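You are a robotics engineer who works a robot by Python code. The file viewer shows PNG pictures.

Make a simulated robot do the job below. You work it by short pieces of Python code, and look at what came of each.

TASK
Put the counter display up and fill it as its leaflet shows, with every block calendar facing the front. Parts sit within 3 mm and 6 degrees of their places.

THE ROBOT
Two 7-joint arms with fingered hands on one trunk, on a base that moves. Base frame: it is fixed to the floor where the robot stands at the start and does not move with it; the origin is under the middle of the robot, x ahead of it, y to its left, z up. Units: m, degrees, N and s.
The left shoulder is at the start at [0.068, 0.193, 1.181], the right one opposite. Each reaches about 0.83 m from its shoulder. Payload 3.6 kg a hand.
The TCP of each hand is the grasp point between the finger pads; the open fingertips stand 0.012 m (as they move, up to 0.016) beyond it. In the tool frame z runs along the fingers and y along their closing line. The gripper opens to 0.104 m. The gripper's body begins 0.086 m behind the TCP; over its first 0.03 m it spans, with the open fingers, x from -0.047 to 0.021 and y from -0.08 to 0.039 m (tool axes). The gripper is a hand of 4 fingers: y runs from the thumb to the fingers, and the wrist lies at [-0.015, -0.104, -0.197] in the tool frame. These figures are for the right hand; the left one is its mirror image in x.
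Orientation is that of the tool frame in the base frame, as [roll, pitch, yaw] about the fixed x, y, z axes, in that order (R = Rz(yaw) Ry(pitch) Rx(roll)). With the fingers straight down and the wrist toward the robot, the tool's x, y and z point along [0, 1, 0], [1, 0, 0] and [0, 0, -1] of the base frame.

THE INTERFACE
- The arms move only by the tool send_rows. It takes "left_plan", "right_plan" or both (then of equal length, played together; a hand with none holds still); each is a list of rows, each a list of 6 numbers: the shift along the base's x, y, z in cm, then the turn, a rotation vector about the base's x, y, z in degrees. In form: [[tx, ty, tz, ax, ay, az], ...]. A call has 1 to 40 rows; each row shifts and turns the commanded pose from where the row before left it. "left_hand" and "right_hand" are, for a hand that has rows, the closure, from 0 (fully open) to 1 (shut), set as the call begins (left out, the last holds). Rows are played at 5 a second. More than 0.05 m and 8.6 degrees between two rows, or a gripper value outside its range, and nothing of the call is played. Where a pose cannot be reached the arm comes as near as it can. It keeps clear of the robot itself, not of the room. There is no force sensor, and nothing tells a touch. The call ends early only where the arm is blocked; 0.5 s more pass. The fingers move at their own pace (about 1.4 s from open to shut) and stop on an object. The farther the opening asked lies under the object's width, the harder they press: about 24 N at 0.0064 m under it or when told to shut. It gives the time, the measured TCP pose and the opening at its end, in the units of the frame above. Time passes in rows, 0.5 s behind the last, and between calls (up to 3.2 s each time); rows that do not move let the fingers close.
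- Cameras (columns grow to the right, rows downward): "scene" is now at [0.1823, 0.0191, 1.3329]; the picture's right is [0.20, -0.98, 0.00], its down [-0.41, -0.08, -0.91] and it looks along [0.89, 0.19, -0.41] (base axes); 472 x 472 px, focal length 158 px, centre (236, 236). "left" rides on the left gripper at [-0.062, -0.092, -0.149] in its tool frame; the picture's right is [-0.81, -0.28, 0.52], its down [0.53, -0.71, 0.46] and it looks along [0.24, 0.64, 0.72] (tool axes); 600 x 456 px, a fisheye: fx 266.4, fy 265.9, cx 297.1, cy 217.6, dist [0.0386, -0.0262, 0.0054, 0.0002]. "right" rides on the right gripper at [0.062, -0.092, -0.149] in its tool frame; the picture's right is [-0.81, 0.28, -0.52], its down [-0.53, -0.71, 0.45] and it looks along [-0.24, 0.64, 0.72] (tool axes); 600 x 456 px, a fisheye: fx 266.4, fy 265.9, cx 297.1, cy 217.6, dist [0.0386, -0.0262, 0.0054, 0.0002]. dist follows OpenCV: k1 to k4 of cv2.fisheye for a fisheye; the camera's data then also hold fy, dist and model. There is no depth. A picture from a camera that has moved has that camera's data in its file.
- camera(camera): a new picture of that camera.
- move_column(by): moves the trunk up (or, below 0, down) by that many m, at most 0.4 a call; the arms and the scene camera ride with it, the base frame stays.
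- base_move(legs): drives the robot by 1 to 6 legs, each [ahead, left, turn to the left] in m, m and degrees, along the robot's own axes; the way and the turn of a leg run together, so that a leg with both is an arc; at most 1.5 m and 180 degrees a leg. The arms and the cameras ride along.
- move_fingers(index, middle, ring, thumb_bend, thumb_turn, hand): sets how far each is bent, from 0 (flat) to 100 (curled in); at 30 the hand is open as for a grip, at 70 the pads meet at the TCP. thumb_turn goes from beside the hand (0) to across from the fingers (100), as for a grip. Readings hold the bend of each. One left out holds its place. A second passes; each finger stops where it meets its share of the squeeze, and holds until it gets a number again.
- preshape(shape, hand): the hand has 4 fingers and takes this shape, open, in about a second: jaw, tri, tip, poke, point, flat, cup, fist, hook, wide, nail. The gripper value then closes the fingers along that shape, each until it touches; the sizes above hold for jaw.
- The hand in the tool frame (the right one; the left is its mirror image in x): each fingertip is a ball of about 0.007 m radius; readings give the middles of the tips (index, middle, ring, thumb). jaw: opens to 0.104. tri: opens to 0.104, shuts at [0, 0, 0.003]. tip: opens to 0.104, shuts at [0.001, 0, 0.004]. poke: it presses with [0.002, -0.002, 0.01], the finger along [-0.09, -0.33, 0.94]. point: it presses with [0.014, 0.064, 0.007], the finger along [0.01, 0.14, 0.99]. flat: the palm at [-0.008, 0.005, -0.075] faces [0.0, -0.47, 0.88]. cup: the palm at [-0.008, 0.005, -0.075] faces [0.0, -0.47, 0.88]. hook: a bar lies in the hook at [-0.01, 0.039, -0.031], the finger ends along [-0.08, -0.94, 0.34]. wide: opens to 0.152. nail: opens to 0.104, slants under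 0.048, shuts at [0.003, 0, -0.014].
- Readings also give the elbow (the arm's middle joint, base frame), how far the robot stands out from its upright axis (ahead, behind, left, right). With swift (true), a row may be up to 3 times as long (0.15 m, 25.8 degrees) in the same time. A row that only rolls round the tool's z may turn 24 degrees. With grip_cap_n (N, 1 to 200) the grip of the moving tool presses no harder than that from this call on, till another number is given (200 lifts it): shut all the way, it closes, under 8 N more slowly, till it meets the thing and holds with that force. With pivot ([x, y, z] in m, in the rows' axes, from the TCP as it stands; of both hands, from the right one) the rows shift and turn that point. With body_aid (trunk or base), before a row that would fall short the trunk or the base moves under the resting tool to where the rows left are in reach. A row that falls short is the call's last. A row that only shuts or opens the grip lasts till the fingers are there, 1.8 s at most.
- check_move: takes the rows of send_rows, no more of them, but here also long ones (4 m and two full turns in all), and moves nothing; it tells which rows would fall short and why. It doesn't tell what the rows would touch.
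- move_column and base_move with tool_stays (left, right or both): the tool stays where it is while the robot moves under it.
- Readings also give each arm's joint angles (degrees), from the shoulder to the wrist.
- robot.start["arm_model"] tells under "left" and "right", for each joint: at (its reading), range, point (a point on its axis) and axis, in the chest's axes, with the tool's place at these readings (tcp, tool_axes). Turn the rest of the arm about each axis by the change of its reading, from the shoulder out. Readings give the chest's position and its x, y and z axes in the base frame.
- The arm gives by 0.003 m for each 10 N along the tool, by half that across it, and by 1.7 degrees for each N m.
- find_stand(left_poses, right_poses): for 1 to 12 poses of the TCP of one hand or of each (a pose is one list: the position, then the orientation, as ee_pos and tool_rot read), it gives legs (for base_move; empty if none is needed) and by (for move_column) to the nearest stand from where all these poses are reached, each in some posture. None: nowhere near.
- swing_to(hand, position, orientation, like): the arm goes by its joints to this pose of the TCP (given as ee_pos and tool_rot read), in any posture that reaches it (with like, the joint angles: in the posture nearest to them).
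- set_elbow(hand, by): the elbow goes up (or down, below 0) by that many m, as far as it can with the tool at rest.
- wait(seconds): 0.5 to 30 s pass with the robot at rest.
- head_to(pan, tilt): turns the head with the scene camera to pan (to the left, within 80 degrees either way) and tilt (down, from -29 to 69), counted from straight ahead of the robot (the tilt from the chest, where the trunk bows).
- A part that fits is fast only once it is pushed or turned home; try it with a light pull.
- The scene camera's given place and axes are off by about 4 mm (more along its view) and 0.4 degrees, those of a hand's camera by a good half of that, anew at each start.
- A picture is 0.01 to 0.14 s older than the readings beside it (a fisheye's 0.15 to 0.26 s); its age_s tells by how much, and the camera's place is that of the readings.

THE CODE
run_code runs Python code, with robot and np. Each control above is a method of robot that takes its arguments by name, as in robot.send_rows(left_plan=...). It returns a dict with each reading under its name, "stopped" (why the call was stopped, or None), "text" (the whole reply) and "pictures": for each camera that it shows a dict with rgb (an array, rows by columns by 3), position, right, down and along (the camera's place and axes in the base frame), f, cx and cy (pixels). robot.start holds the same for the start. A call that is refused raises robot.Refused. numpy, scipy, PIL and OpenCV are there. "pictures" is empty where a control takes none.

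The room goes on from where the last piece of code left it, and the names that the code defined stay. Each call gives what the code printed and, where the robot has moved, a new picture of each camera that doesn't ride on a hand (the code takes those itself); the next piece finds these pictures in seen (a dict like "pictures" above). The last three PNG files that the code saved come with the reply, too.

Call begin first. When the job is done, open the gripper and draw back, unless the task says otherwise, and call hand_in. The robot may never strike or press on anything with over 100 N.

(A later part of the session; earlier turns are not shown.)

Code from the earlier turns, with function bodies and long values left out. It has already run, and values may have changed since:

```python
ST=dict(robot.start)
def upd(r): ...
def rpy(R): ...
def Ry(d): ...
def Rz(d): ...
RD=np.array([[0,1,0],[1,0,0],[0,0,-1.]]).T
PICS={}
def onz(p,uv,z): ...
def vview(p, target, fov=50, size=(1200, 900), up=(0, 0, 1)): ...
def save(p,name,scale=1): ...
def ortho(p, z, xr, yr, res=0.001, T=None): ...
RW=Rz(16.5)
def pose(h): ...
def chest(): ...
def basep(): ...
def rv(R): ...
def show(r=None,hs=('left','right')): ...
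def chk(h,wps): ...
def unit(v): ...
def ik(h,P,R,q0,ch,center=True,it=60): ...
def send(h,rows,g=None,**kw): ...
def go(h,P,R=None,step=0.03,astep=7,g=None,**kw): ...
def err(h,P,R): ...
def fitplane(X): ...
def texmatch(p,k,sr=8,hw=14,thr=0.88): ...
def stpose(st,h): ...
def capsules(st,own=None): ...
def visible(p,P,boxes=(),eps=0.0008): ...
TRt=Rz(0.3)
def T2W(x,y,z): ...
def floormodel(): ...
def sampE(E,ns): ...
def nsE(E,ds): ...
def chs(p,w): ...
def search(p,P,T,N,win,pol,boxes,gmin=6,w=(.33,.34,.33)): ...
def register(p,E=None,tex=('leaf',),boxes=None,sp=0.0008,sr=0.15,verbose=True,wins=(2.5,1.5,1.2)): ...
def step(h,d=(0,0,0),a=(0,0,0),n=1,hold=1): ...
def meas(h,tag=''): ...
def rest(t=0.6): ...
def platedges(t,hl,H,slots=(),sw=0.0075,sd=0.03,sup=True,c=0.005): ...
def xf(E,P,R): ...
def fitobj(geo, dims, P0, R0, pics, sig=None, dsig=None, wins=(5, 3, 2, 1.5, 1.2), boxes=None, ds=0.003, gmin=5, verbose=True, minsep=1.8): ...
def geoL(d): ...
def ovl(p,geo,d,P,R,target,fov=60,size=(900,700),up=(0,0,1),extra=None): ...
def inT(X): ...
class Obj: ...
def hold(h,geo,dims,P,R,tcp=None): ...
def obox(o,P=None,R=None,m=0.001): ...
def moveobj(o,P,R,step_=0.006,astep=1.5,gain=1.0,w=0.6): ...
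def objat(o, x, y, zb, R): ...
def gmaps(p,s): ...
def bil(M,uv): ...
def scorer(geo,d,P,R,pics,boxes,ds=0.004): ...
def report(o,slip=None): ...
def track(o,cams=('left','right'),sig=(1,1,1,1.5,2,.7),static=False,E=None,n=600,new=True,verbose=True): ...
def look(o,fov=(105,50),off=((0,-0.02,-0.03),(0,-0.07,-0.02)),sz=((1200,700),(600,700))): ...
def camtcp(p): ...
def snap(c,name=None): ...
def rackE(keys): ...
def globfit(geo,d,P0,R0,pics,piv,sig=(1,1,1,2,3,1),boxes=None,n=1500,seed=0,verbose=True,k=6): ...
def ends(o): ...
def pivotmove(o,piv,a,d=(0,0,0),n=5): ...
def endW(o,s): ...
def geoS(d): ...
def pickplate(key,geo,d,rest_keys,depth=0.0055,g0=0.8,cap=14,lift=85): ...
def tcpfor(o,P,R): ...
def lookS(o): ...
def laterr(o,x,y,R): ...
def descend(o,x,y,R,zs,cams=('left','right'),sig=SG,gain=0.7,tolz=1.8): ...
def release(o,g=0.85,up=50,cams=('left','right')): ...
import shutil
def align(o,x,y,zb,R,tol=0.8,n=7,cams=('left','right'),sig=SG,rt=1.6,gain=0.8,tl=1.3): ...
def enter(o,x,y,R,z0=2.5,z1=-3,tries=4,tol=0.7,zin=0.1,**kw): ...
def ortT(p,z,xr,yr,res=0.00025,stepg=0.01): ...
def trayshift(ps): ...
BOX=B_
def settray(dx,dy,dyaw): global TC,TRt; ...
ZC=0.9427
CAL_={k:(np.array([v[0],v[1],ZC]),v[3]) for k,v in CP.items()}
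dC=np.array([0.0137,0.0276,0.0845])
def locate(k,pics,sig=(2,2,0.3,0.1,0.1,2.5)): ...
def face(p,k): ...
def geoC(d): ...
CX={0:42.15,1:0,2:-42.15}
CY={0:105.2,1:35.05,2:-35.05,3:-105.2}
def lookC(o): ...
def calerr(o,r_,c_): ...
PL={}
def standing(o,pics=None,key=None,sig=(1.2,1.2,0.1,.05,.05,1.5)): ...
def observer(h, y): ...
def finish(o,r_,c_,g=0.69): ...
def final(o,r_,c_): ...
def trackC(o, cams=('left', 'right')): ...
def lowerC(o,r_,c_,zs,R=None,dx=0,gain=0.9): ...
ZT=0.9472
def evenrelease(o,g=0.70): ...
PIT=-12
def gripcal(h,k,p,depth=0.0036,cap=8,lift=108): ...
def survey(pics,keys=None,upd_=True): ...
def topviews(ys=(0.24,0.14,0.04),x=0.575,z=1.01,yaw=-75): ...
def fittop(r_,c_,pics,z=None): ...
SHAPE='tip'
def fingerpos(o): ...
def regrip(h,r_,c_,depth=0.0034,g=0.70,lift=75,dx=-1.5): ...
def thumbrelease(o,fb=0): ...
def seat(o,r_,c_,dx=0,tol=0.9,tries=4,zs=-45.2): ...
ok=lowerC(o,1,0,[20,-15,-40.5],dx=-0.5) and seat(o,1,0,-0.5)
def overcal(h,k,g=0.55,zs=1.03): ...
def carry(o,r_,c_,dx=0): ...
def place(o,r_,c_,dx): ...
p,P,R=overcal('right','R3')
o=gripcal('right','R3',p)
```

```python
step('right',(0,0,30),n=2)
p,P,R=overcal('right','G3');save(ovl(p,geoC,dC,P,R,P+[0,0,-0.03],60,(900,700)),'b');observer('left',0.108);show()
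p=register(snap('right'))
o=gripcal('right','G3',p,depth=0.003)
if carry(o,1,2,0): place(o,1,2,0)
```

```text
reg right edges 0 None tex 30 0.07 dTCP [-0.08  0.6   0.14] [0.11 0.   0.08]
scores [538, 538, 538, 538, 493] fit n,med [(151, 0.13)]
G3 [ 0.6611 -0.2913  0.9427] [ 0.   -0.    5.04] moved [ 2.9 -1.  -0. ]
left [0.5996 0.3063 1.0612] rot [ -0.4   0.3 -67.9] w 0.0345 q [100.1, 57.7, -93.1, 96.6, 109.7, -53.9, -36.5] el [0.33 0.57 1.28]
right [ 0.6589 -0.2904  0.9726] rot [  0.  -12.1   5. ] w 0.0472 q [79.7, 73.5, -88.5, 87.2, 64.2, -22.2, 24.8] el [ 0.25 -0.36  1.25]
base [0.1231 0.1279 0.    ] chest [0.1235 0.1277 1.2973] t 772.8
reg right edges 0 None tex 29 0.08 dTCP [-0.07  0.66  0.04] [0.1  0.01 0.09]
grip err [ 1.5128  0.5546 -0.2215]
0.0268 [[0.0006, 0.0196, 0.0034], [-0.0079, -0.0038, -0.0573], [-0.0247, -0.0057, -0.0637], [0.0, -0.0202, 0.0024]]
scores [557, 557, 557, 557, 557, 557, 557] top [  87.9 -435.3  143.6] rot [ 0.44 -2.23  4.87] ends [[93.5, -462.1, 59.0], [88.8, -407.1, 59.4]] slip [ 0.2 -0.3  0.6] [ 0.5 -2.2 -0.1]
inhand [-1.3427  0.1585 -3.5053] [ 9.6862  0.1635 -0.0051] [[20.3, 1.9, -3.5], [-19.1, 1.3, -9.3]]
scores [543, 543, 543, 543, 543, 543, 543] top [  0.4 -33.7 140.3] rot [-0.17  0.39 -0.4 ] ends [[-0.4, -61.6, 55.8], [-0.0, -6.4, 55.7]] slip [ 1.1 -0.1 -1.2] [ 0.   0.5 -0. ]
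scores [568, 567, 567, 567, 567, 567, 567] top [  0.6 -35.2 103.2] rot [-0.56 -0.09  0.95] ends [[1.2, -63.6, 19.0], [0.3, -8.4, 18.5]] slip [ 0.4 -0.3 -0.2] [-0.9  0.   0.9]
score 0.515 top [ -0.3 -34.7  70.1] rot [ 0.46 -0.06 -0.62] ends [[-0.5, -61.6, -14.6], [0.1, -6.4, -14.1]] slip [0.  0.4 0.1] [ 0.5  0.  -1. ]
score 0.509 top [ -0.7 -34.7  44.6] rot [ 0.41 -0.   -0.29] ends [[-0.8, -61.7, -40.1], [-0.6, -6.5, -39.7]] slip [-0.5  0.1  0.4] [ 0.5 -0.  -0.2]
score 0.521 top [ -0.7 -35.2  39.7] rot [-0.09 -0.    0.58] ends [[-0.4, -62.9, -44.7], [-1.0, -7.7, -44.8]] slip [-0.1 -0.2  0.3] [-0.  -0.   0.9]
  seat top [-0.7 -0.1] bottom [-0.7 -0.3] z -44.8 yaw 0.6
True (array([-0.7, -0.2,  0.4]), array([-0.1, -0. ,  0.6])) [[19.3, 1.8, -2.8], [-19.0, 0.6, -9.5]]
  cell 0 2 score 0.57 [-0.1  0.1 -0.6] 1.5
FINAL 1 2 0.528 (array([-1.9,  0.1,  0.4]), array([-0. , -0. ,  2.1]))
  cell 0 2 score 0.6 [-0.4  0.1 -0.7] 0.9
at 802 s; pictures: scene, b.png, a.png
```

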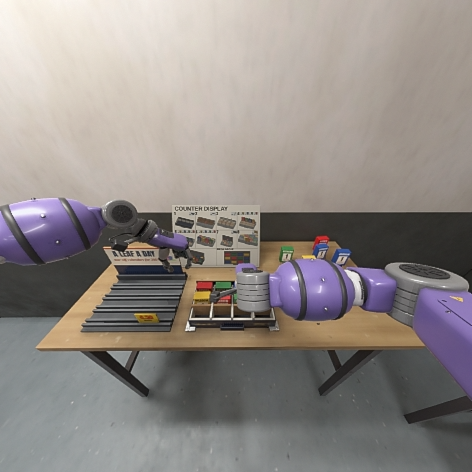

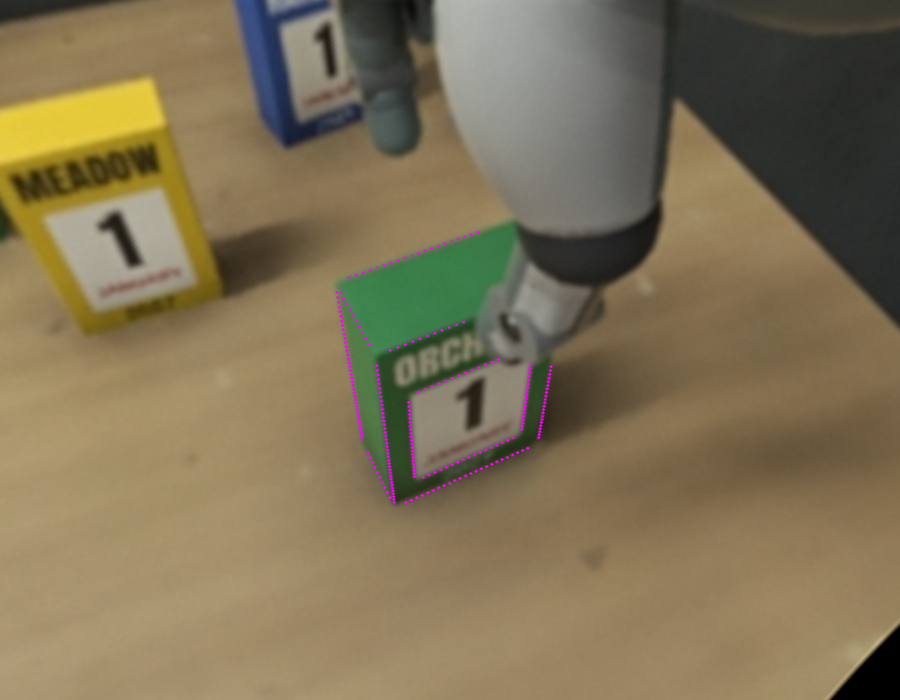

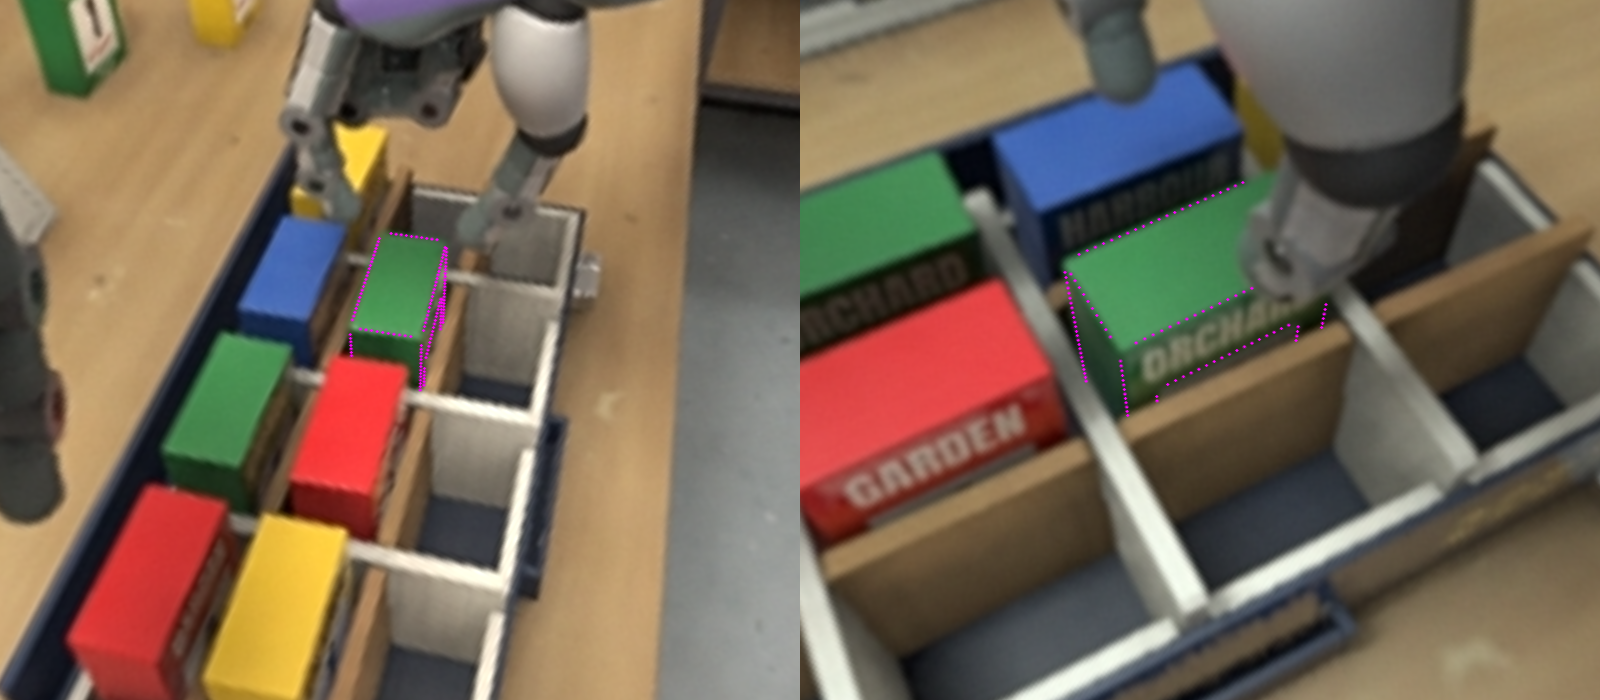

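```python
show()
print(CAL_); print(BOX.keys()); print(PL)
```

```text
left [0.6003 0.3078 1.0606] rot [ -0.4   0.1 -68. ] w 0.0345 q [101.6, 57.8, -94.9, 96.8, 110.6, -53.1, -36.9] el [0.34 0.57 1.29]
right [0.5717 0.1087 0.9893] rot [ -0.5 -10.3   0.3] w 0.0347 q [81.2, 29.6, -92.3, 119.2, 20.4, -89.0, 91.2] el [ 0.41 -0.19  1.18]
base [0.1231 0.1279 0.    ] chest [0.1236 0.1287 1.296 ] t 802.0
{'G1': (array([0.715 , 0.2588, 0.9427]), np.float64(-12.349504125027503)), 'Y1': (array([0.7181, 0.1367, 0.9427]), np.float64(11.599851174382152)), 'R1': (array([ 0.7342, -0.0339,  0.9427]), np.float64(-3.179270879904292)), 'Y2': (array([ 0.6467, -0.0766,  0.9427]), np.float64(-16.912100985637252)), 'G2': (array([ 0.8368, -0.1229,  0.9427]), np.float64(-4.1241152353470465)), 'Y3': (array([ 0.7703, -0.203 ,  0.9427]), np.float64(0.7038323527608656)), 'B1': (array([ 0.8573, -0.3019,  0.9427]), np.float64(13.181674591576462)), 'R2': (array([ 0.9235, -0.3342,  0.9427]), np.float64(5.913190289479048)), 'G3': (array([ 0.6611, -0.2913,  0.9427]), np.float64(5.037332125730555)), 'B3': (array([ 0.5573, -0.3352,  0.9427]), np.float64(10.681546596491852)), 'R3': (array([ 0.5069, -0.4181,  0.9427]), np.float64(-3.775353248481733))}
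dict_keys(['wx-1', 'wy-1', 'wx1', 'wy1', 'longB', 'longF', 'shR', 'shM', 'shL', 'back', 'G2', 'Y3', 'B1', 'R2', 'c00', 'c01', 'c02', 'c03', 'c10', 'c11', 'c12'])
{(0, 0): <Obj object at 0x7f21ea08fb50>, (0, 1): <Obj object at 0x7f21e9f6c050>, (0, 2): <Obj object at 0x7f21ea53bb60>, (0, 3): <Obj object at 0x7f21e9f58c80>, (1, 0): <Obj object at 0x7f21e9f1de90>, (1, 1): <Obj object at 0x7f21e9f1dd30>, (1, 2): <Obj object at 0x7f21e9f1e2b0>}
at 802 s; pictures: none, as the robot has not moved
```

```python
step('right',(0,0,30),n=2);observer('right',-0.05)
tv=topviews()
for k in [(1,0),(1,1),(1,2),(0,0),(0,1),(0,2),(0,3)]: fittop(*k,tv)
save(np.hstack([ortho(tv[1],ZT,(0.49,0.67),(-0.02,0.30),0.0003)]),'a')
s=snap('scene');save(s,'b',2)
show();print(ST.keys())
```

```text
reg left edges 317 0.1 tex 35 0.08 dTCP [-0.43 -1.42 -0.52] [0.25 0.18 0.05]
reg left edges 298 0.14 tex 47 0.04 dTCP [-1.96 -0.73 -1.23] [ 0.17  0.05 -0.04]
reg left edges 211 0.14 tex 42 0.07 dTCP [-0.52 -1.51 -0.6 ] [ 0.16  0.31 -0.1 ]
cell 1 0 all-edge [ 1.1 -0.1] top [ 1.1  0.2 40.6] yaw 1.1 size [27.8 55.6]
cell 1 1 all-edge [-1.3 -0.1] top [-1.2 -0.  41.1] yaw 1.5 size [27.3 55.5]
cell 1 2 all-edge [-1.4  0.5] top [-1.8  0.5 40.1] yaw 2.2 size [28.5 55.8]
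cell 0 0 all-edge [ 0.4 -0.4] top [ 0.2 -0.6 40.2] yaw -1.0 size [27.  55.6]
cell 0 1 all-edge [ 0.6 -0.3] top [ 1.  -0.1 40.7] yaw 0.0 size [27.5 55.4]
cell 0 2 all-edge [-0.3  0.6] top [-0.4  0.5 40.1] yaw 0.4 size [27.4 55.7]
cell 0 3 all-edge [0.7 0.7] top [ 0.6  0.7 39.4] yaw -1.3 size [28.1 55.7]
left [ 0.6526 -0.0088  1.0095] rot [  6.6   8.6 -74.5] w 0.0345 q [97.8, -4.4, -97.3, 47.5, 103.0, -57.2, -26.9] el [0.45 0.27 1.26]
right [ 0.5995 -0.2496  1.0525] rot [ 0.2  0.1 62. ] w 0.0347 q [95.9, 70.1, -88.9, 75.6, 122.5, -66.1, -65.4] el [ 0.27 -0.35  1.28]
base [0.1231 0.1279 0.    ] chest [0.1245 0.1295 1.2961] t 811.5
dict_keys(['stopped', 'text', 'clock', 'left_ee_pos', 'left_tool_rot', 'left_gripper_width', 'left_shape', 'left_bend', 'left_fingertips', 'left_joint angles', 'left_elbow', 'right_ee_pos', 'right_tool_rot', 'right_gripper_width', 'right_shape', 'right_bend', 'right_fingertips', 'right_joint angles', 'right_elbow', 'trunk travel left (down, up)', 'robot x, y, heading', 'stands out', 'chest position', 'chest axes', 'head pan, tilt', 'pictures', 'arm_model', 'taken', "left joints allow a turn about the tool's z of", "right joints allow a turn about the tool's z of", 'left hand out of reach, approached as far as the arm can'])
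at 811 s; pictures: scene, a.png, b.png
```

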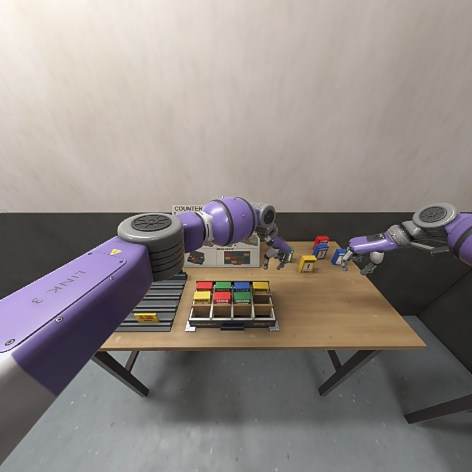

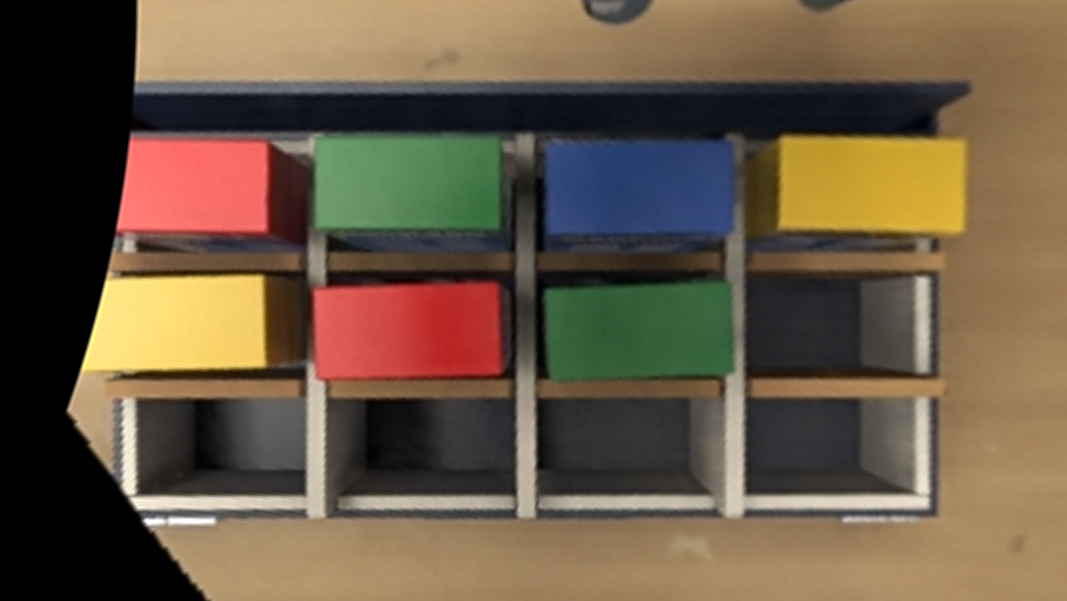

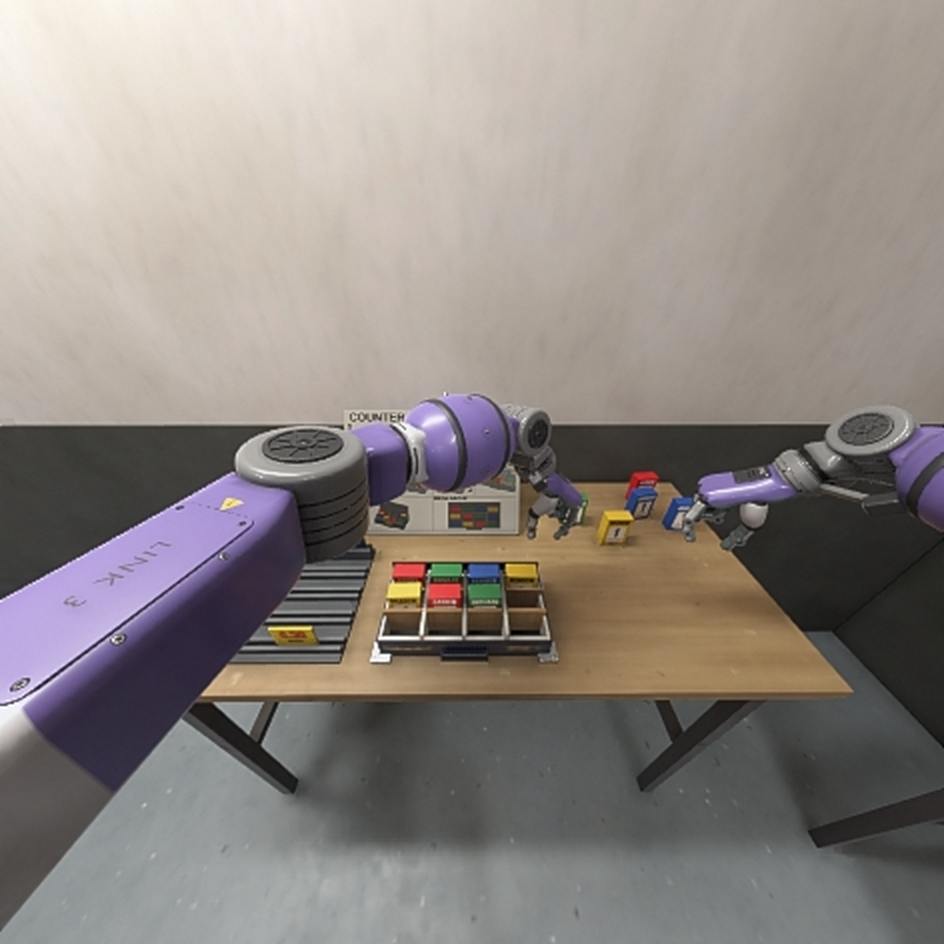

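```python
observer('left',0.1)
go('right',[0.66,-0.27,1.06],Rz(-10)@Ry(PIT)@RD);rest()
p=register(snap('right'));PICS['far1']=p
s=snap('scene');PICS['far0']=s
save(vview(p,(0.85,-0.28,0.9),70,(1200,800)),'a')
save(vview(s,(0.85,-0.28,0.9),35,(1000,700)),'b')
print(ST['stands out'],ST['trunk travel left (down, up)'],ST['head pan, tilt']);show()
```

```text
reg right edges 0 None tex 21 0.05 dTCP [0.02 0.26 0.09] [ 0.08 -0.01  0.  ]
[0.582, 0.26, 0.504, 0.55] [-0.513, 0.023] [0.0, 35.1]
left [0.6011 0.3006 1.0597] rot [ -0.1   0.2 -68.3] w 0.0345 q [98.0, 56.9, -89.6, 97.0, 107.3, -55.0, -34.9] el [0.34 0.56 1.27]
right [ 0.6598 -0.272   1.0576] rot [ -1.1 -11.7 -10.1] w 0.0347 q [97.2, 75.4, -94.4, 101.1, 48.1, -45.1, 54.9] el [ 0.25 -0.36  1.28]
base [0.1231 0.1279 0.    ] chest [0.1242 0.1284 1.2947] t 817.4
at 817 s; pictures: scene, a.png, b.png
```

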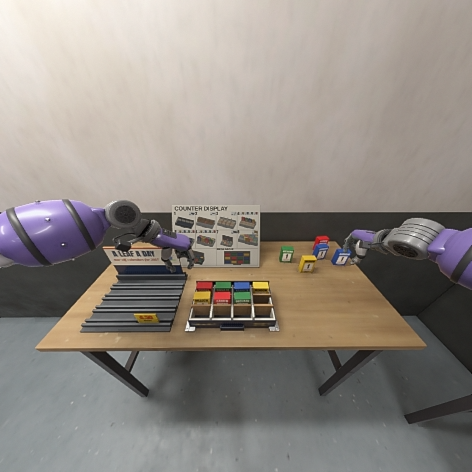

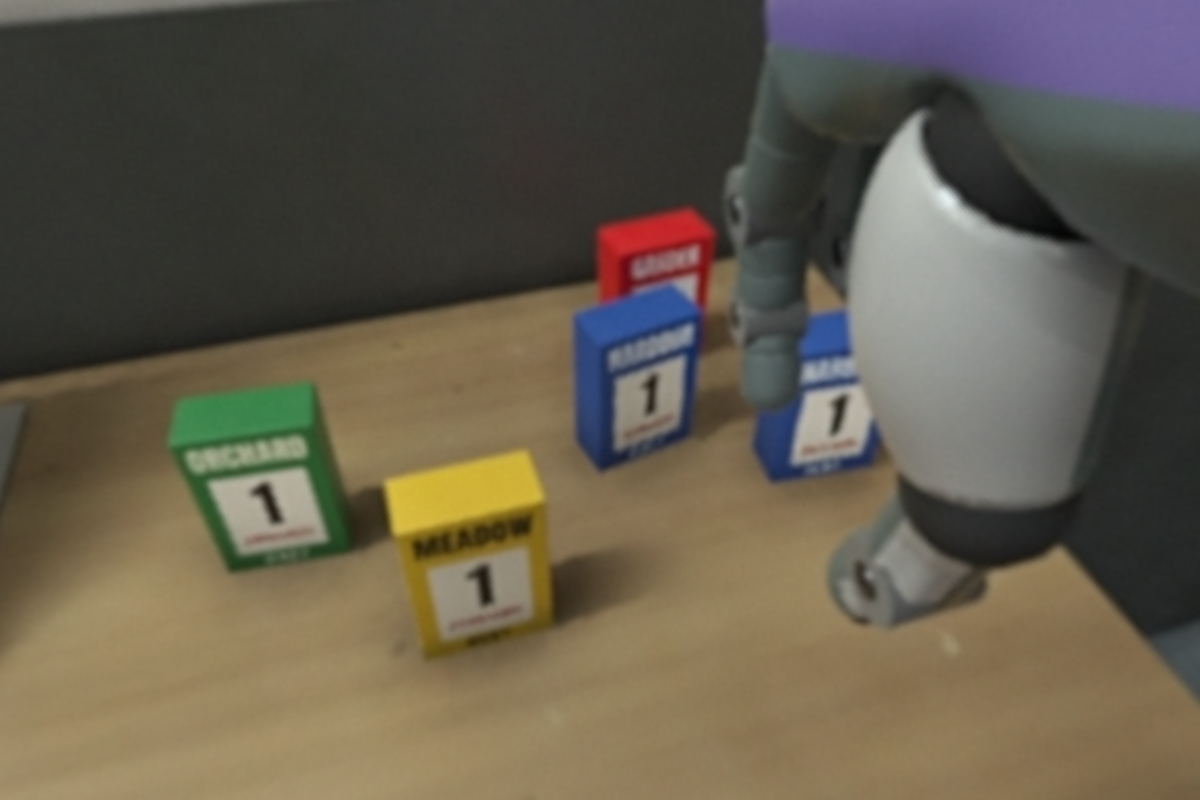

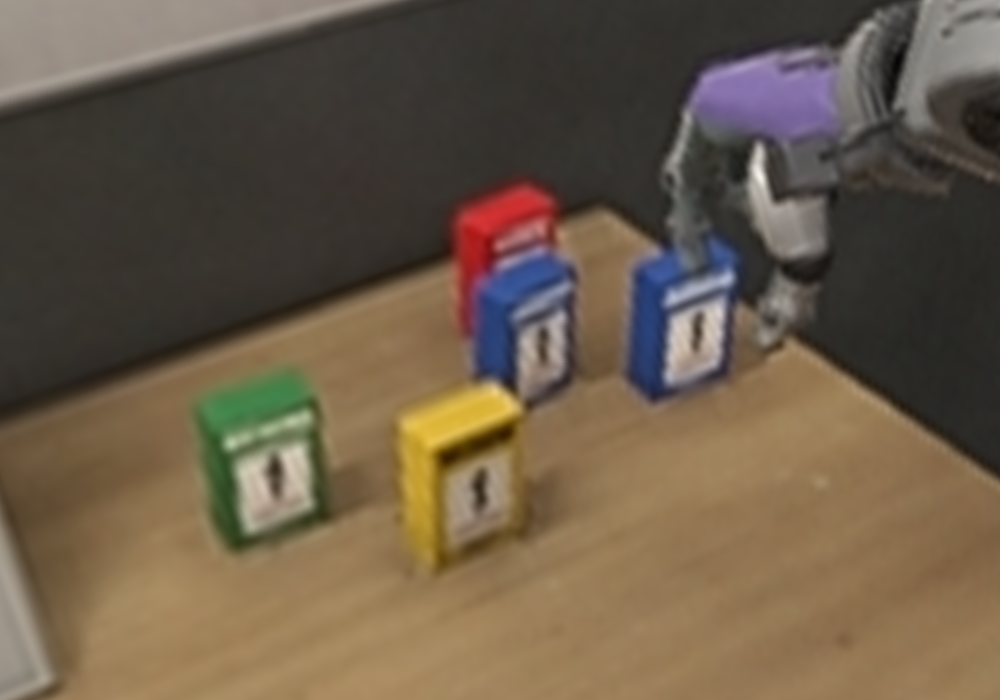

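```python
v=vview(p,(0.85,-0.28,0.9),70,(1200,800))
a=onz(v,(770,481),0.858);b=onz(v,(873,467),0.858);print(a,b,np.linalg.norm(a-b))
d=unit(a-b);yw=np.degrees(np.arctan2(-d[0],d[1]));c=a-d*0.0276+Rz(yw)@[0.0137,0,0];print(c,yw)
CAL_['B2']=(np.r_[c[:2],ZC],yw);BOX['B2']=(np.r_[c[:2],ZC-0.0424],Rz(yw),(0.0139,0.0278,0.0424))
go('right',[0.66,-0.36,1.06],Rz(-10)@Ry(PIT)@RD);rest()
p2=register(snap('right'))
for k in ['B2','B1','Y3','G2']: locate(k,[p2,p],sig=(4,4,0.3,0.1,0.1,4))
save(ovl(p2,geoC,dC,CAL_['B2'][0],Rz(CAL_['B2'][1]),(0.85,-0.33,0.9),60,(1100,800)),'a')
c0,C0=chest();q0=ST['right_joint angles']
T={k:(CAL_[k][0],Rz(CAL_[k][1])@Ry(PIT)@RD) for k in ['B1','B2','R2','Y3','G2']}
for r_,c_ in [(1,3),(2,0),(2,1),(2,2),(2,3)]: T[r_,c_]=(T2W(CX[r_]/1000,CY[c_]/1000,ZT),Ry(PIT)@RD);T[r_,c_,'up']=(T2W(CX[r_]/1000,CY[c_]/1000,ZT+0.105),Ry(PIT)@RD)
for bx,by in [(0.123,0.128),(0.2,0.05),(0.2,-0.03),(0.2,-0.1),(0.23,-0.05),(0.17,-0.08)]:
    print(bx,by,end=': ')
    for k,(P,R) in T.items():
        qq,e,m,el=ik('right',P,R,[85,50,-92,100,30,-60,70],(np.array([bx,by,c0[2]]),C0));print(k,round(e*1000),round(m),end=' | ')
    print()
```

```text
[ 0.8103 -0.3591  0.858 ] [ 0.804  -0.4148  0.858 ] 0.05600779145360969
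[ 0.8208 -0.3881  0.858 ] -6.449727762842637
reg right edges 0 None tex 0 None dTCP [ 0.  0. -0.] [0. 0. 0.]
scores [535, 535, 535, 535, 535] fit n,med [(185, 0.14), (67, 0.16)]
B2 [ 0.8205 -0.3869  0.9427] [-0.   -0.   -3.79] moved [-0.4  1.1  0. ]
scores [576, 576, 576, 576, 576] fit n,med [(187, 0.1), (184, 0.19)]
B1 [ 0.8595 -0.3012  0.9427] [ 0.   -0.   12.07] moved [ 2.2  0.7 -0. ]
scores [558, 558, 558, 558, 558] fit n,med [(192, 0.22), (168, 0.22)]
Y3 [ 0.771  -0.2031  0.9427] [-0.   -0.    0.72] moved [ 0.7 -0.1  0. ]
scores [577, 577, 577, 577, 577] fit n,med [(169, 0.16), (177, 0.15)]
G2 [ 0.84   -0.1232  0.9427] [-0.   -0.   -4.37] moved [ 3.2 -0.3  0. ]
0.123 0.128: B1 118 23 | B2 99 23 | R2 221 4 | Y3 0 62 | G2 0 37 | (1, 3) 0 23 | (1, 3, 'up') 0 14 | (2, 0) 0 18 | (2, 0, 'up') 0 22 | (2, 1) 0 19 | (2, 1, 'up') 0 22 | (2, 2) 0 21 | (2, 2, 'up') 0 12 | (2, 3) 0 15 | (2, 3, 'up') 0 6 | 
0.2 0.05: B1 0 47 | B2 0 57 | R2 68 4 | Y3 0 50 | G2 0 56 | (1, 3) 0 16 | (1, 3, 'up') 0 7 | (2, 0) 0 8 | (2, 0, 'up') 0 5 | (2, 1) 0 5 | (2, 1, 'up') 0 14 | (2, 2) 0 5 | (2, 2, 'up') 0 12 | (2, 3) 0 9 | (2, 3, 'up') 0 1 | 
0.2 -0.03: B1 0 59 | B2 0 70 | R2 5 7 | Y3 0 48 | G2 0 46 | (1, 3) 0 13 | (1, 3, 'up') 0 19 | (2, 0) 51 0 | (2, 0, 'up') 73 0 | (2, 1) 0 8 | (2, 1, 'up') 0 4 | (2, 2) 0 6 | (2, 2, 'up') 0 13 | (2, 3) 0 5 | (2, 3, 'up') 0 13 | 
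0.2 -0.1: B1 0 58 | B2 0 65 | R2 0 28 | Y3 0 50 | G2 0 36 | (1, 3) 0 13 | (1, 3, 'up') 0 17 | (2, 0) 221 0 | (2, 0, 'up') 217 0 | (2, 1) 51 0 | (2, 1, 'up') 73 0 | (2, 2) 0 8 | (2, 2, 'up') 0 4 | (2, 3) 0 6 | (2, 3, 'up') 0 13 | 
0.23 -0.05: B1 0 67 | B2 0 60 | R2 0 44 | Y3 0 41 | G2 0 47 | (1, 3) 0 7 | (1, 3, 'up') 0 17 | (2, 0) 103 0 | (2, 0, 'up') 128 0 | (2, 1) 0 4 | (2, 1, 'up') 15 0 | (2, 2) 0 1 | (2, 2, 'up') 0 6 | (2, 3) 1 0 | (2, 3, 'up') 0 14 | 
0.17 -0.08: B1 0 49 | B2 0 65 | R2 51 25 | Y3 0 57 | G2 0 34 | (1, 3) 0 17 | (1, 3, 'up') 0 21 | (2, 0) 176 0 | (2, 0, 'up') 169 0 | (2, 1) 0 0 | (2, 1, 'up') 17 0 | (2, 2) 0 12 | (2, 2, 'up') 0 9 | (2, 3) 0 10 | (2, 3, 'up') 0 18 |
at 819 s; pictures: scene, a.png
```

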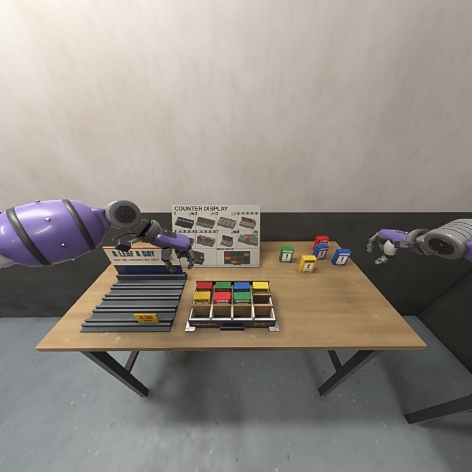

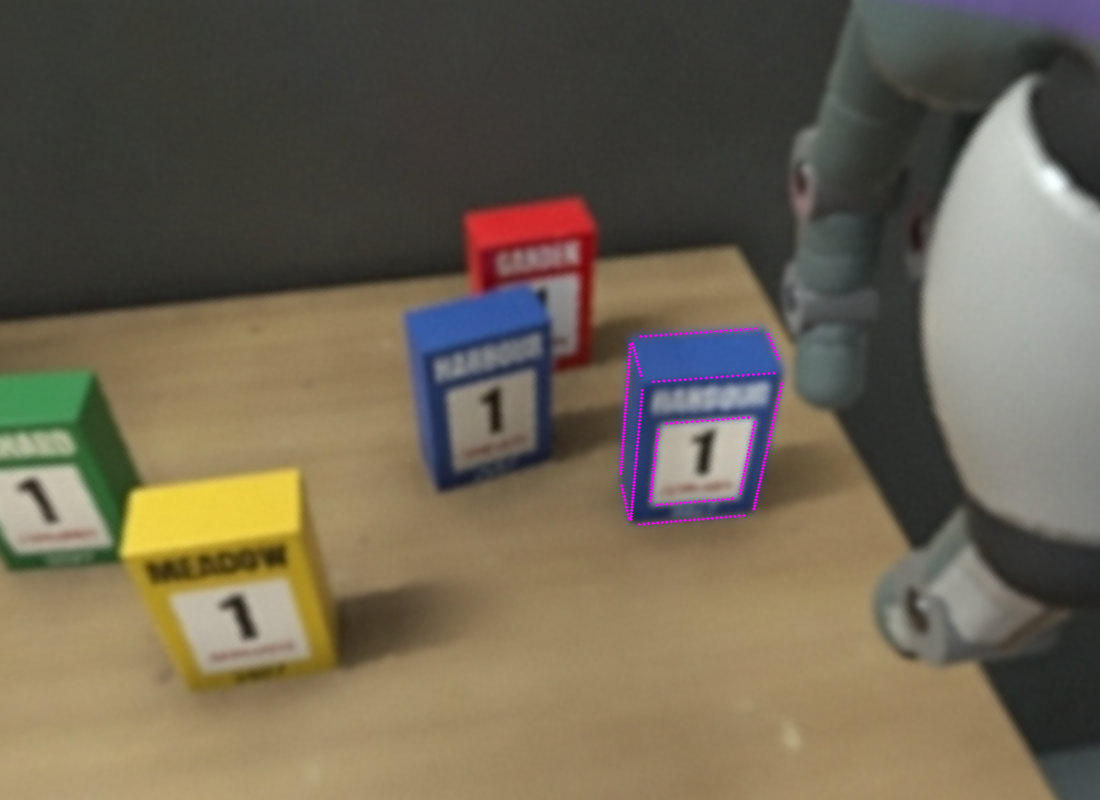

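```python
print(onz(s,(322,394),0),onz(s,(146,396),0),onz(s,(405,418),0))
upd(robot.head_to(pan=0,tilt=69));s2=snap('scene')
im=ortho(s2,0.0,(-0.1,1.1),(-0.9,0.9),0.002);save(im,'a')
upd(robot.head_to(pan=0,tilt=35))
save(s2,'b',2)
r=robot.find_stand(right_poses=[[*map(float,RW@T[k][0]),*map(float,rpy(RW@T[k][1]))] for k in ['B1','B2','R2']]);print(r['text'])
```

```text
[ 0.4888 -0.4303  0.    ] [0.4818 0.7079 0.    ] [ 0.3852 -0.879   0.    ]
legs: [[0.15, -0.15, 0.0]]
by: -0.1
at 822 s; pictures: scene, a.png, b.png
```

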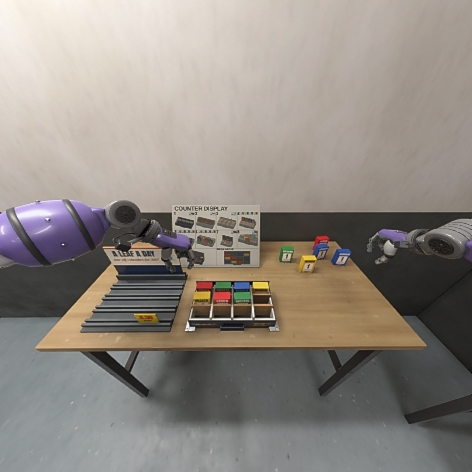

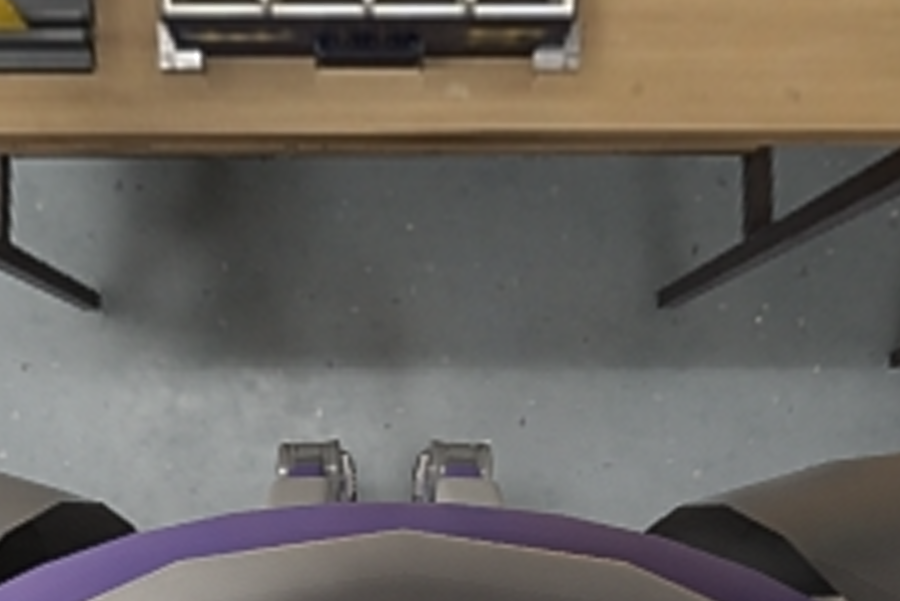

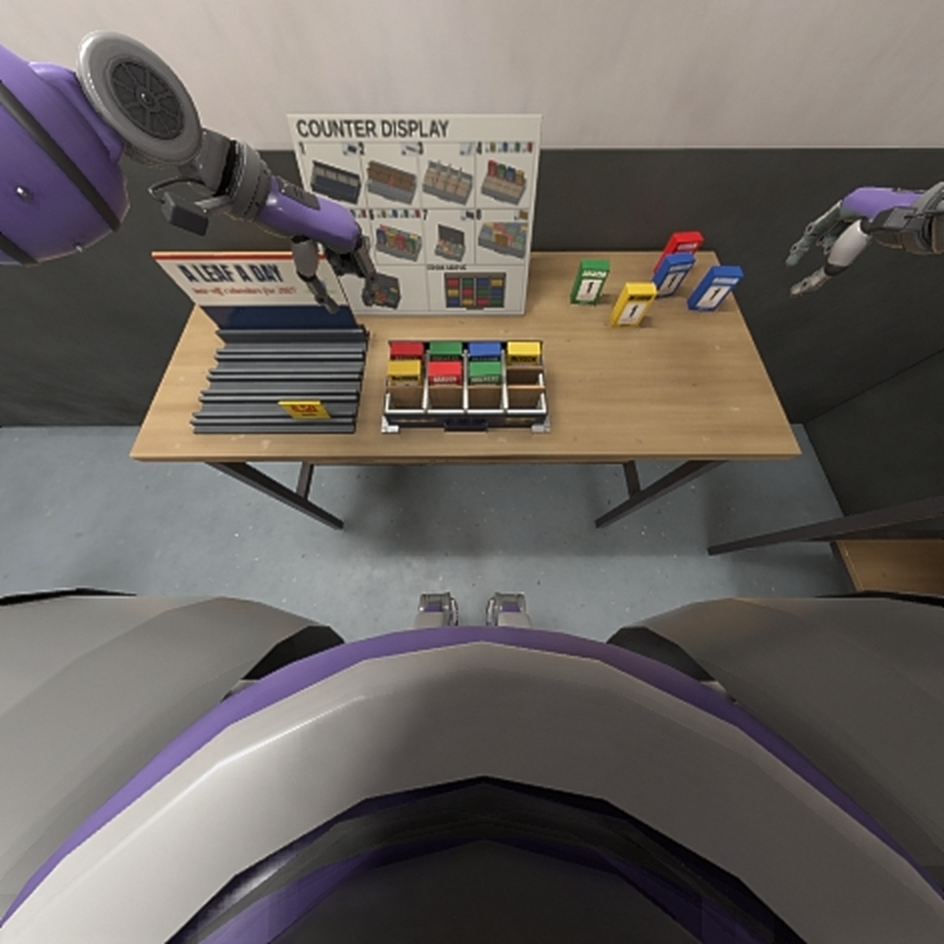

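```python
def basego(x,y,hd=0):
    b=basep();d=Rz(b[2]).T@np.array([x-b[0],y-b[1],0]);r=upd(robot.base_move(legs=[[float(d[0]),float(d[1]),float(hd-b[2])]]));print('base',basep(),r.get('stopped'));rest()
go('right',[0.60,-0.17,1.06],Ry(PIT)@RD)
go('left',[0.55,0.43,1.07],Rz(-60)@RD)
basego(0.2,-0.09);show()
observer('left',0.038);rest();q_=register(snap('left'),sp=0.004,sr=0.5,wins=(5,2.5,1.5,1.2))
show()
```

```text
base [ 0.1993 -0.086  -0.2   ] None
left [0.626  0.2135 1.0698] rot [ -0.1  -0.1 -59.8] w 0.0345 q [97.2, 78.6, -87.8, 103.1, 112.5, -57.7, -43.1] el [0.31 0.4  1.28]
right [ 0.6764 -0.3872  1.0619] rot [ -0.2 -12.1   0.2] w 0.0347 q [96.1, 78.5, -94.3, 122.5, 39.9, -51.0, 62.9] el [ 0.31 -0.58  1.28]
base [ 0.1995 -0.0864 -0.2   ] chest [ 0.2019 -0.0873  1.2943] t 828.3
reg left edges 298 0.11 tex 25 0.11 dTCP [-1.44 -0.96 -0.51] [ 0.21  0.2  -0.05]
left [0.6009 0.2382 1.0609] rot [  0.1  -0.2 -68. ] w 0.0345 q [94.8, 82.1, -87.2, 101.4, 118.6, -62.1, -57.6] el [0.29 0.41 1.28]
right [ 0.6764 -0.3872  1.0619] rot [ -0.2 -12.1   0.2] w 0.0347 q [96.1, 78.5, -94.3, 122.5, 39.9, -51.0, 62.9] el [ 0.31 -0.58  1.28]
base [ 0.1995 -0.0864 -0.2   ] chest [ 0.2019 -0.0873  1.2943] t 829.8
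at 830 s; pictures: scene
```

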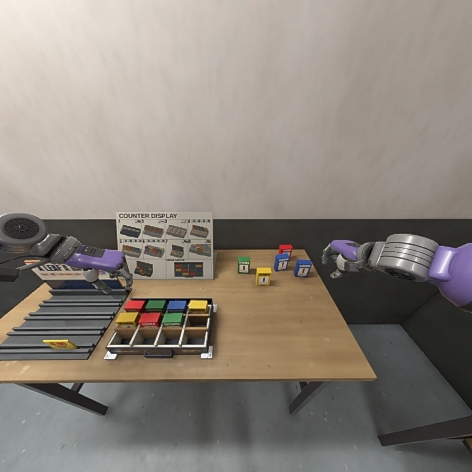

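```python
p,P,R=overcal('right','B2')
save(ovl(p,geoC,dC,P,R,P+[0,0,-0.02],70,(1000,750)),'a');show()
```

```text
reg right edges 0 None tex 0 None dTCP [ 0. -0. -0.] [0. 0. 0.]
scores [538, 538, 538, 538, 538] fit n,med [(165, 0.2)]
B2 [ 0.8202 -0.3877  0.9427] [ 0.   -0.   -3.78] moved [-0.3 -0.7  0. ]
left [0.6009 0.2381 1.0609] rot [  0.2  -0.3 -68. ] w 0.0345 q [95.0, 82.2, -87.0, 101.6, 118.6, -62.2, -57.5] el [0.29 0.41 1.28]
right [ 0.8208 -0.3884  0.974 ] rot [ -0.5 -12.3  -4.2] w 0.0472 q [88.2, 52.6, -94.4, 82.3, 38.2, -38.3, 62.6] el [ 0.43 -0.51  1.24]
base [ 0.1995 -0.0864 -0.2   ] chest [ 0.2027 -0.0881  1.2938] t 834.1
at 834 s; pictures: scene, a.png
```

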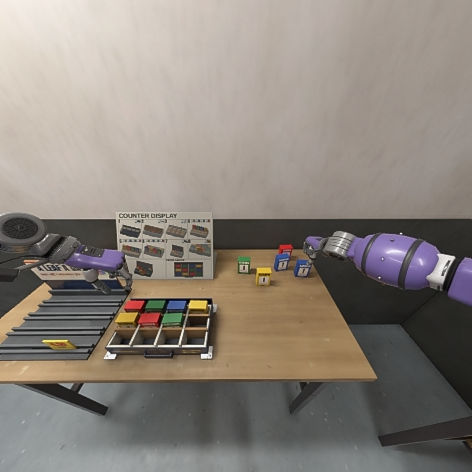

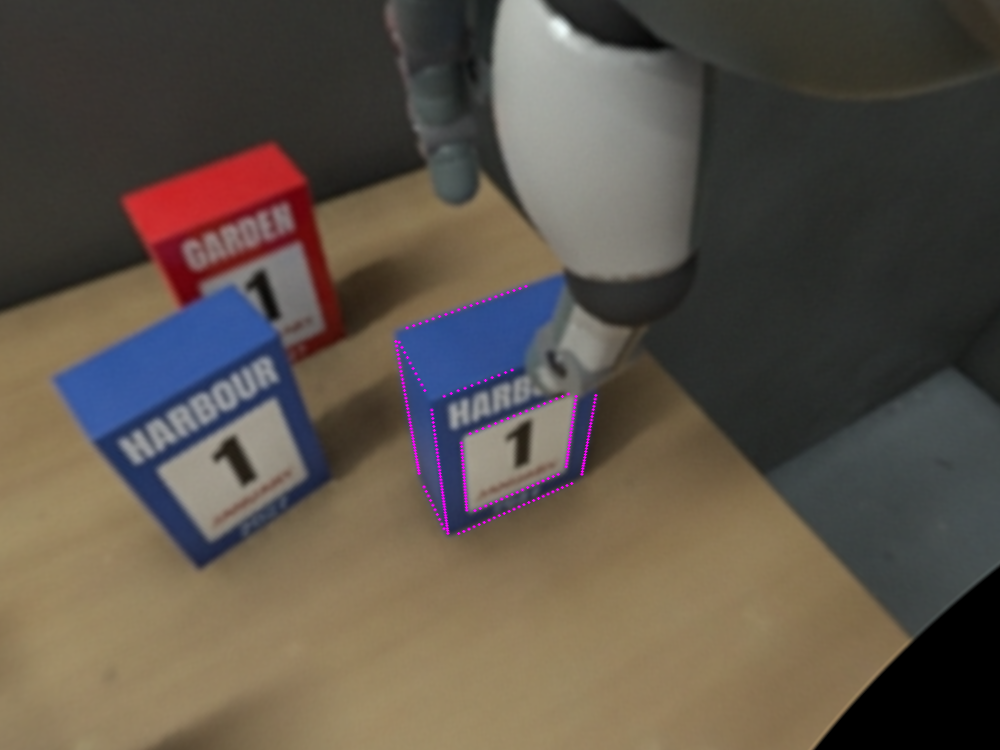

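```python
o=gripcal('right','B2',p,depth=0.003)
Pt,Rt=tcpfor(o,*objat(o,CX[1]+0.6,CY[3],56,TRt));Pt2,Rt2=tcpfor(o,*objat(o,CX[1]+0.6,CY[3],-45,TRt))
print(chk('right',[(Pt,Rt),(Pt2,Rt2)]));show()
save(ovl(o.pics['right'],geoC,dC,o.P,o.R,o.P+[0,0,-0.03],70,(900,700)),'a')
```

```text
grip err [-0.017   1.0899 -0.4051]
0.0245 [[-0.0004, 0.0183, 0.0041], [-0.0084, -0.0029, -0.0533], [-0.0241, -0.0071, -0.062], [0.0002, -0.0195, 0.003]]
scores [539, 539, 539, 539, 539, 539, 539] top [ 244.4 -530.2  144.9] rot [-0.03 -2.01 -3.82] ends [[245.5, -557.9, 60.5], [249.2, -502.8, 60.5]] slip [-2.4 -0.3  2.4] [-0.1 -2.   0. ]
inhand [ 0.7237 -1.3165 -5.5443] [ 9.9266 -0.0267  0.2238] [[21.0, -1.0, -6.1], [-17.9, -0.6, -11.4]]
every row is in reach
right fingertips at the last pose, as now bent (base frame): [[0.559, 0.204, 0.941], [0.532, 0.188, 0.999], [0.534, 0.17, 1.006], [0.522, 0.193, 0.935]]
left [0.6009 0.2381 1.0609] rot [  0.1  -0.2 -68. ] w 0.0345 q [94.6, 81.9, -87.4, 101.2, 118.6, -62.0, -57.7] el [0.29 0.41 1.28]
right [ 0.8203 -0.3873  1.0473] rot [ -0.4 -11.9  -3.5] w 0.0243 q [96.9, 55.0, -94.8, 86.8, 48.4, -44.4, 55.1] el [ 0.42 -0.52  1.27]
base [ 0.1995 -0.0864 -0.2   ] chest [ 0.2002 -0.0876  1.2964] t 842.3
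at 842 s; pictures: scene, a.png
```

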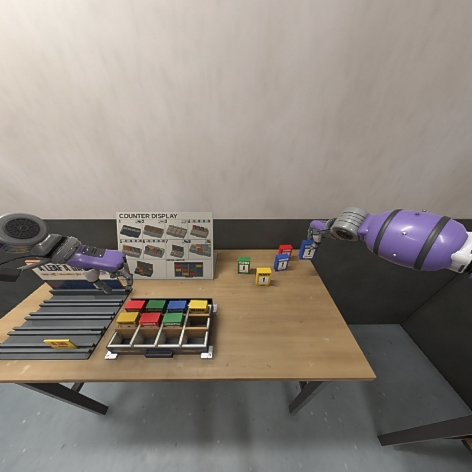

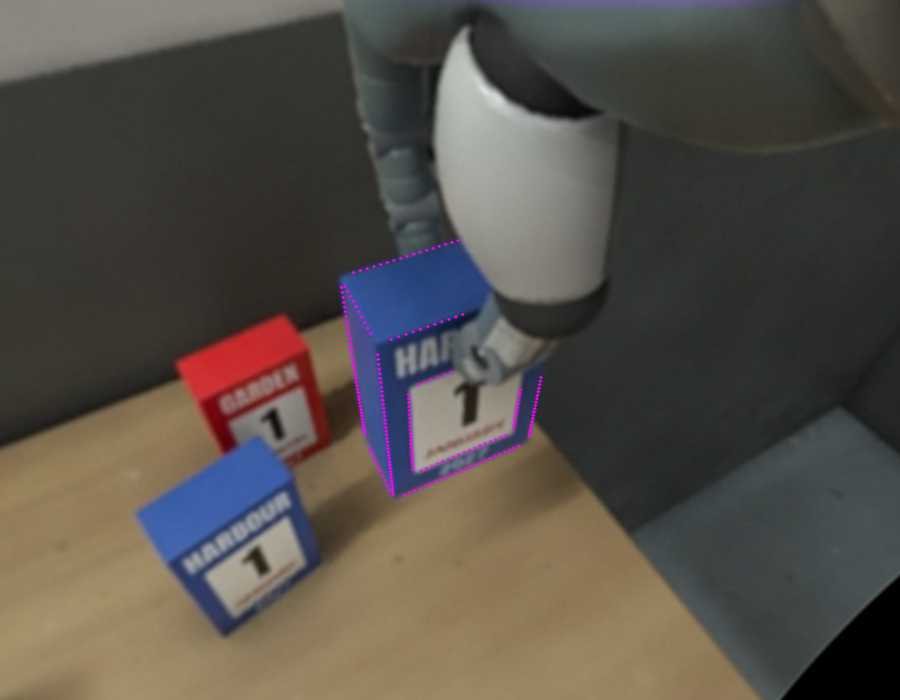

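```python
if carry(o,1,3,0.6): place(o,1,3,0.6)
show()
```

```text
scores [561, 561, 561, 561, 561, 561, 561] top [   0.1 -106.5  137.7] rot [-0.47 -1.14  0.58] ends [[2.1, -134.8, 53.4], [1.5, -79.6, 53.0]] slip [ 1.6 -0.8 -3.2] [-0.6 -1.1  0.8]
scores [578, 578, 578, 578, 578, 578, 578] top [   1.3 -105.5  104.4] rot [ 0.43 -0.04 -1.22] ends [[0.8, -132.4, 19.7], [2.0, -77.2, 20.2]] slip [0.2 0.3 0. ] [ 0.4  0.1 -1.3]
score 0.556 top [   0.4 -105.3   68.6] rot [-0.12 -0.02  0.55] ends [[0.7, -133.1, -15.8], [0.1, -77.9, -15.9]] slip [-0.  -0.1 -0.1] [-0.   0.   0.7]
score 0.55 top [   0.1 -105.5   44.4] rot [-0.22 -0.09  1.11] ends [[0.8, -133.4, -40.0], [-0.3, -78.2, -40.2]] slip [-0.1  0.   0.6] [-0.1  0.   1.1]
score 0.554 top [   1.2 -105.5   39.1] rot [-0.27 -0.14  0.3 ] ends [[1.5, -133.5, -45.2], [1.3, -78.3, -45.5]] slip [ 0.  -0.1 -0. ] [-0.3 -0.  -0.1]
  seat top [ 0.6 -0.3] bottom [ 0.8 -0.7] z -45.4 yaw 0.3
True (array([ 1.3, -0.5, -0.2]), array([-0.3, -0.1,  0.3])) [[19.2, 0.2, -3.6], [-19.6, 0.3, -9.5]]
  cell 0 3 score 0.56 [ 1.7  0.3 -0.8] 0.2
FINAL 1 3 0.543 (array([ 1.3, -0.2, -0.3]), array([-0. , -0. ,  1.6]))
  cell 0 3 score 0.63 [ 0.4  0.4 -0.1] -1.3
left [0.6009 0.2381 1.0609] rot [  0.1  -0.2 -68. ] w 0.0345 q [94.8, 82.1, -87.2, 101.4, 118.6, -62.1, -57.6] el [0.29 0.41 1.28]
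right [0.5745 0.0363 0.9889] rot [ 0.1 -8.9 -0.5] w 0.0344 q [85.6, 0.4, -99.6, 109.6, 27.2, -103.1, 107.6] el [ 0.52 -0.25  1.19]
base [ 0.1995 -0.0864 -0.2   ] chest [ 0.2025 -0.0884  1.2946] t 862.9
at 863 s; pictures: scene, a.png
```

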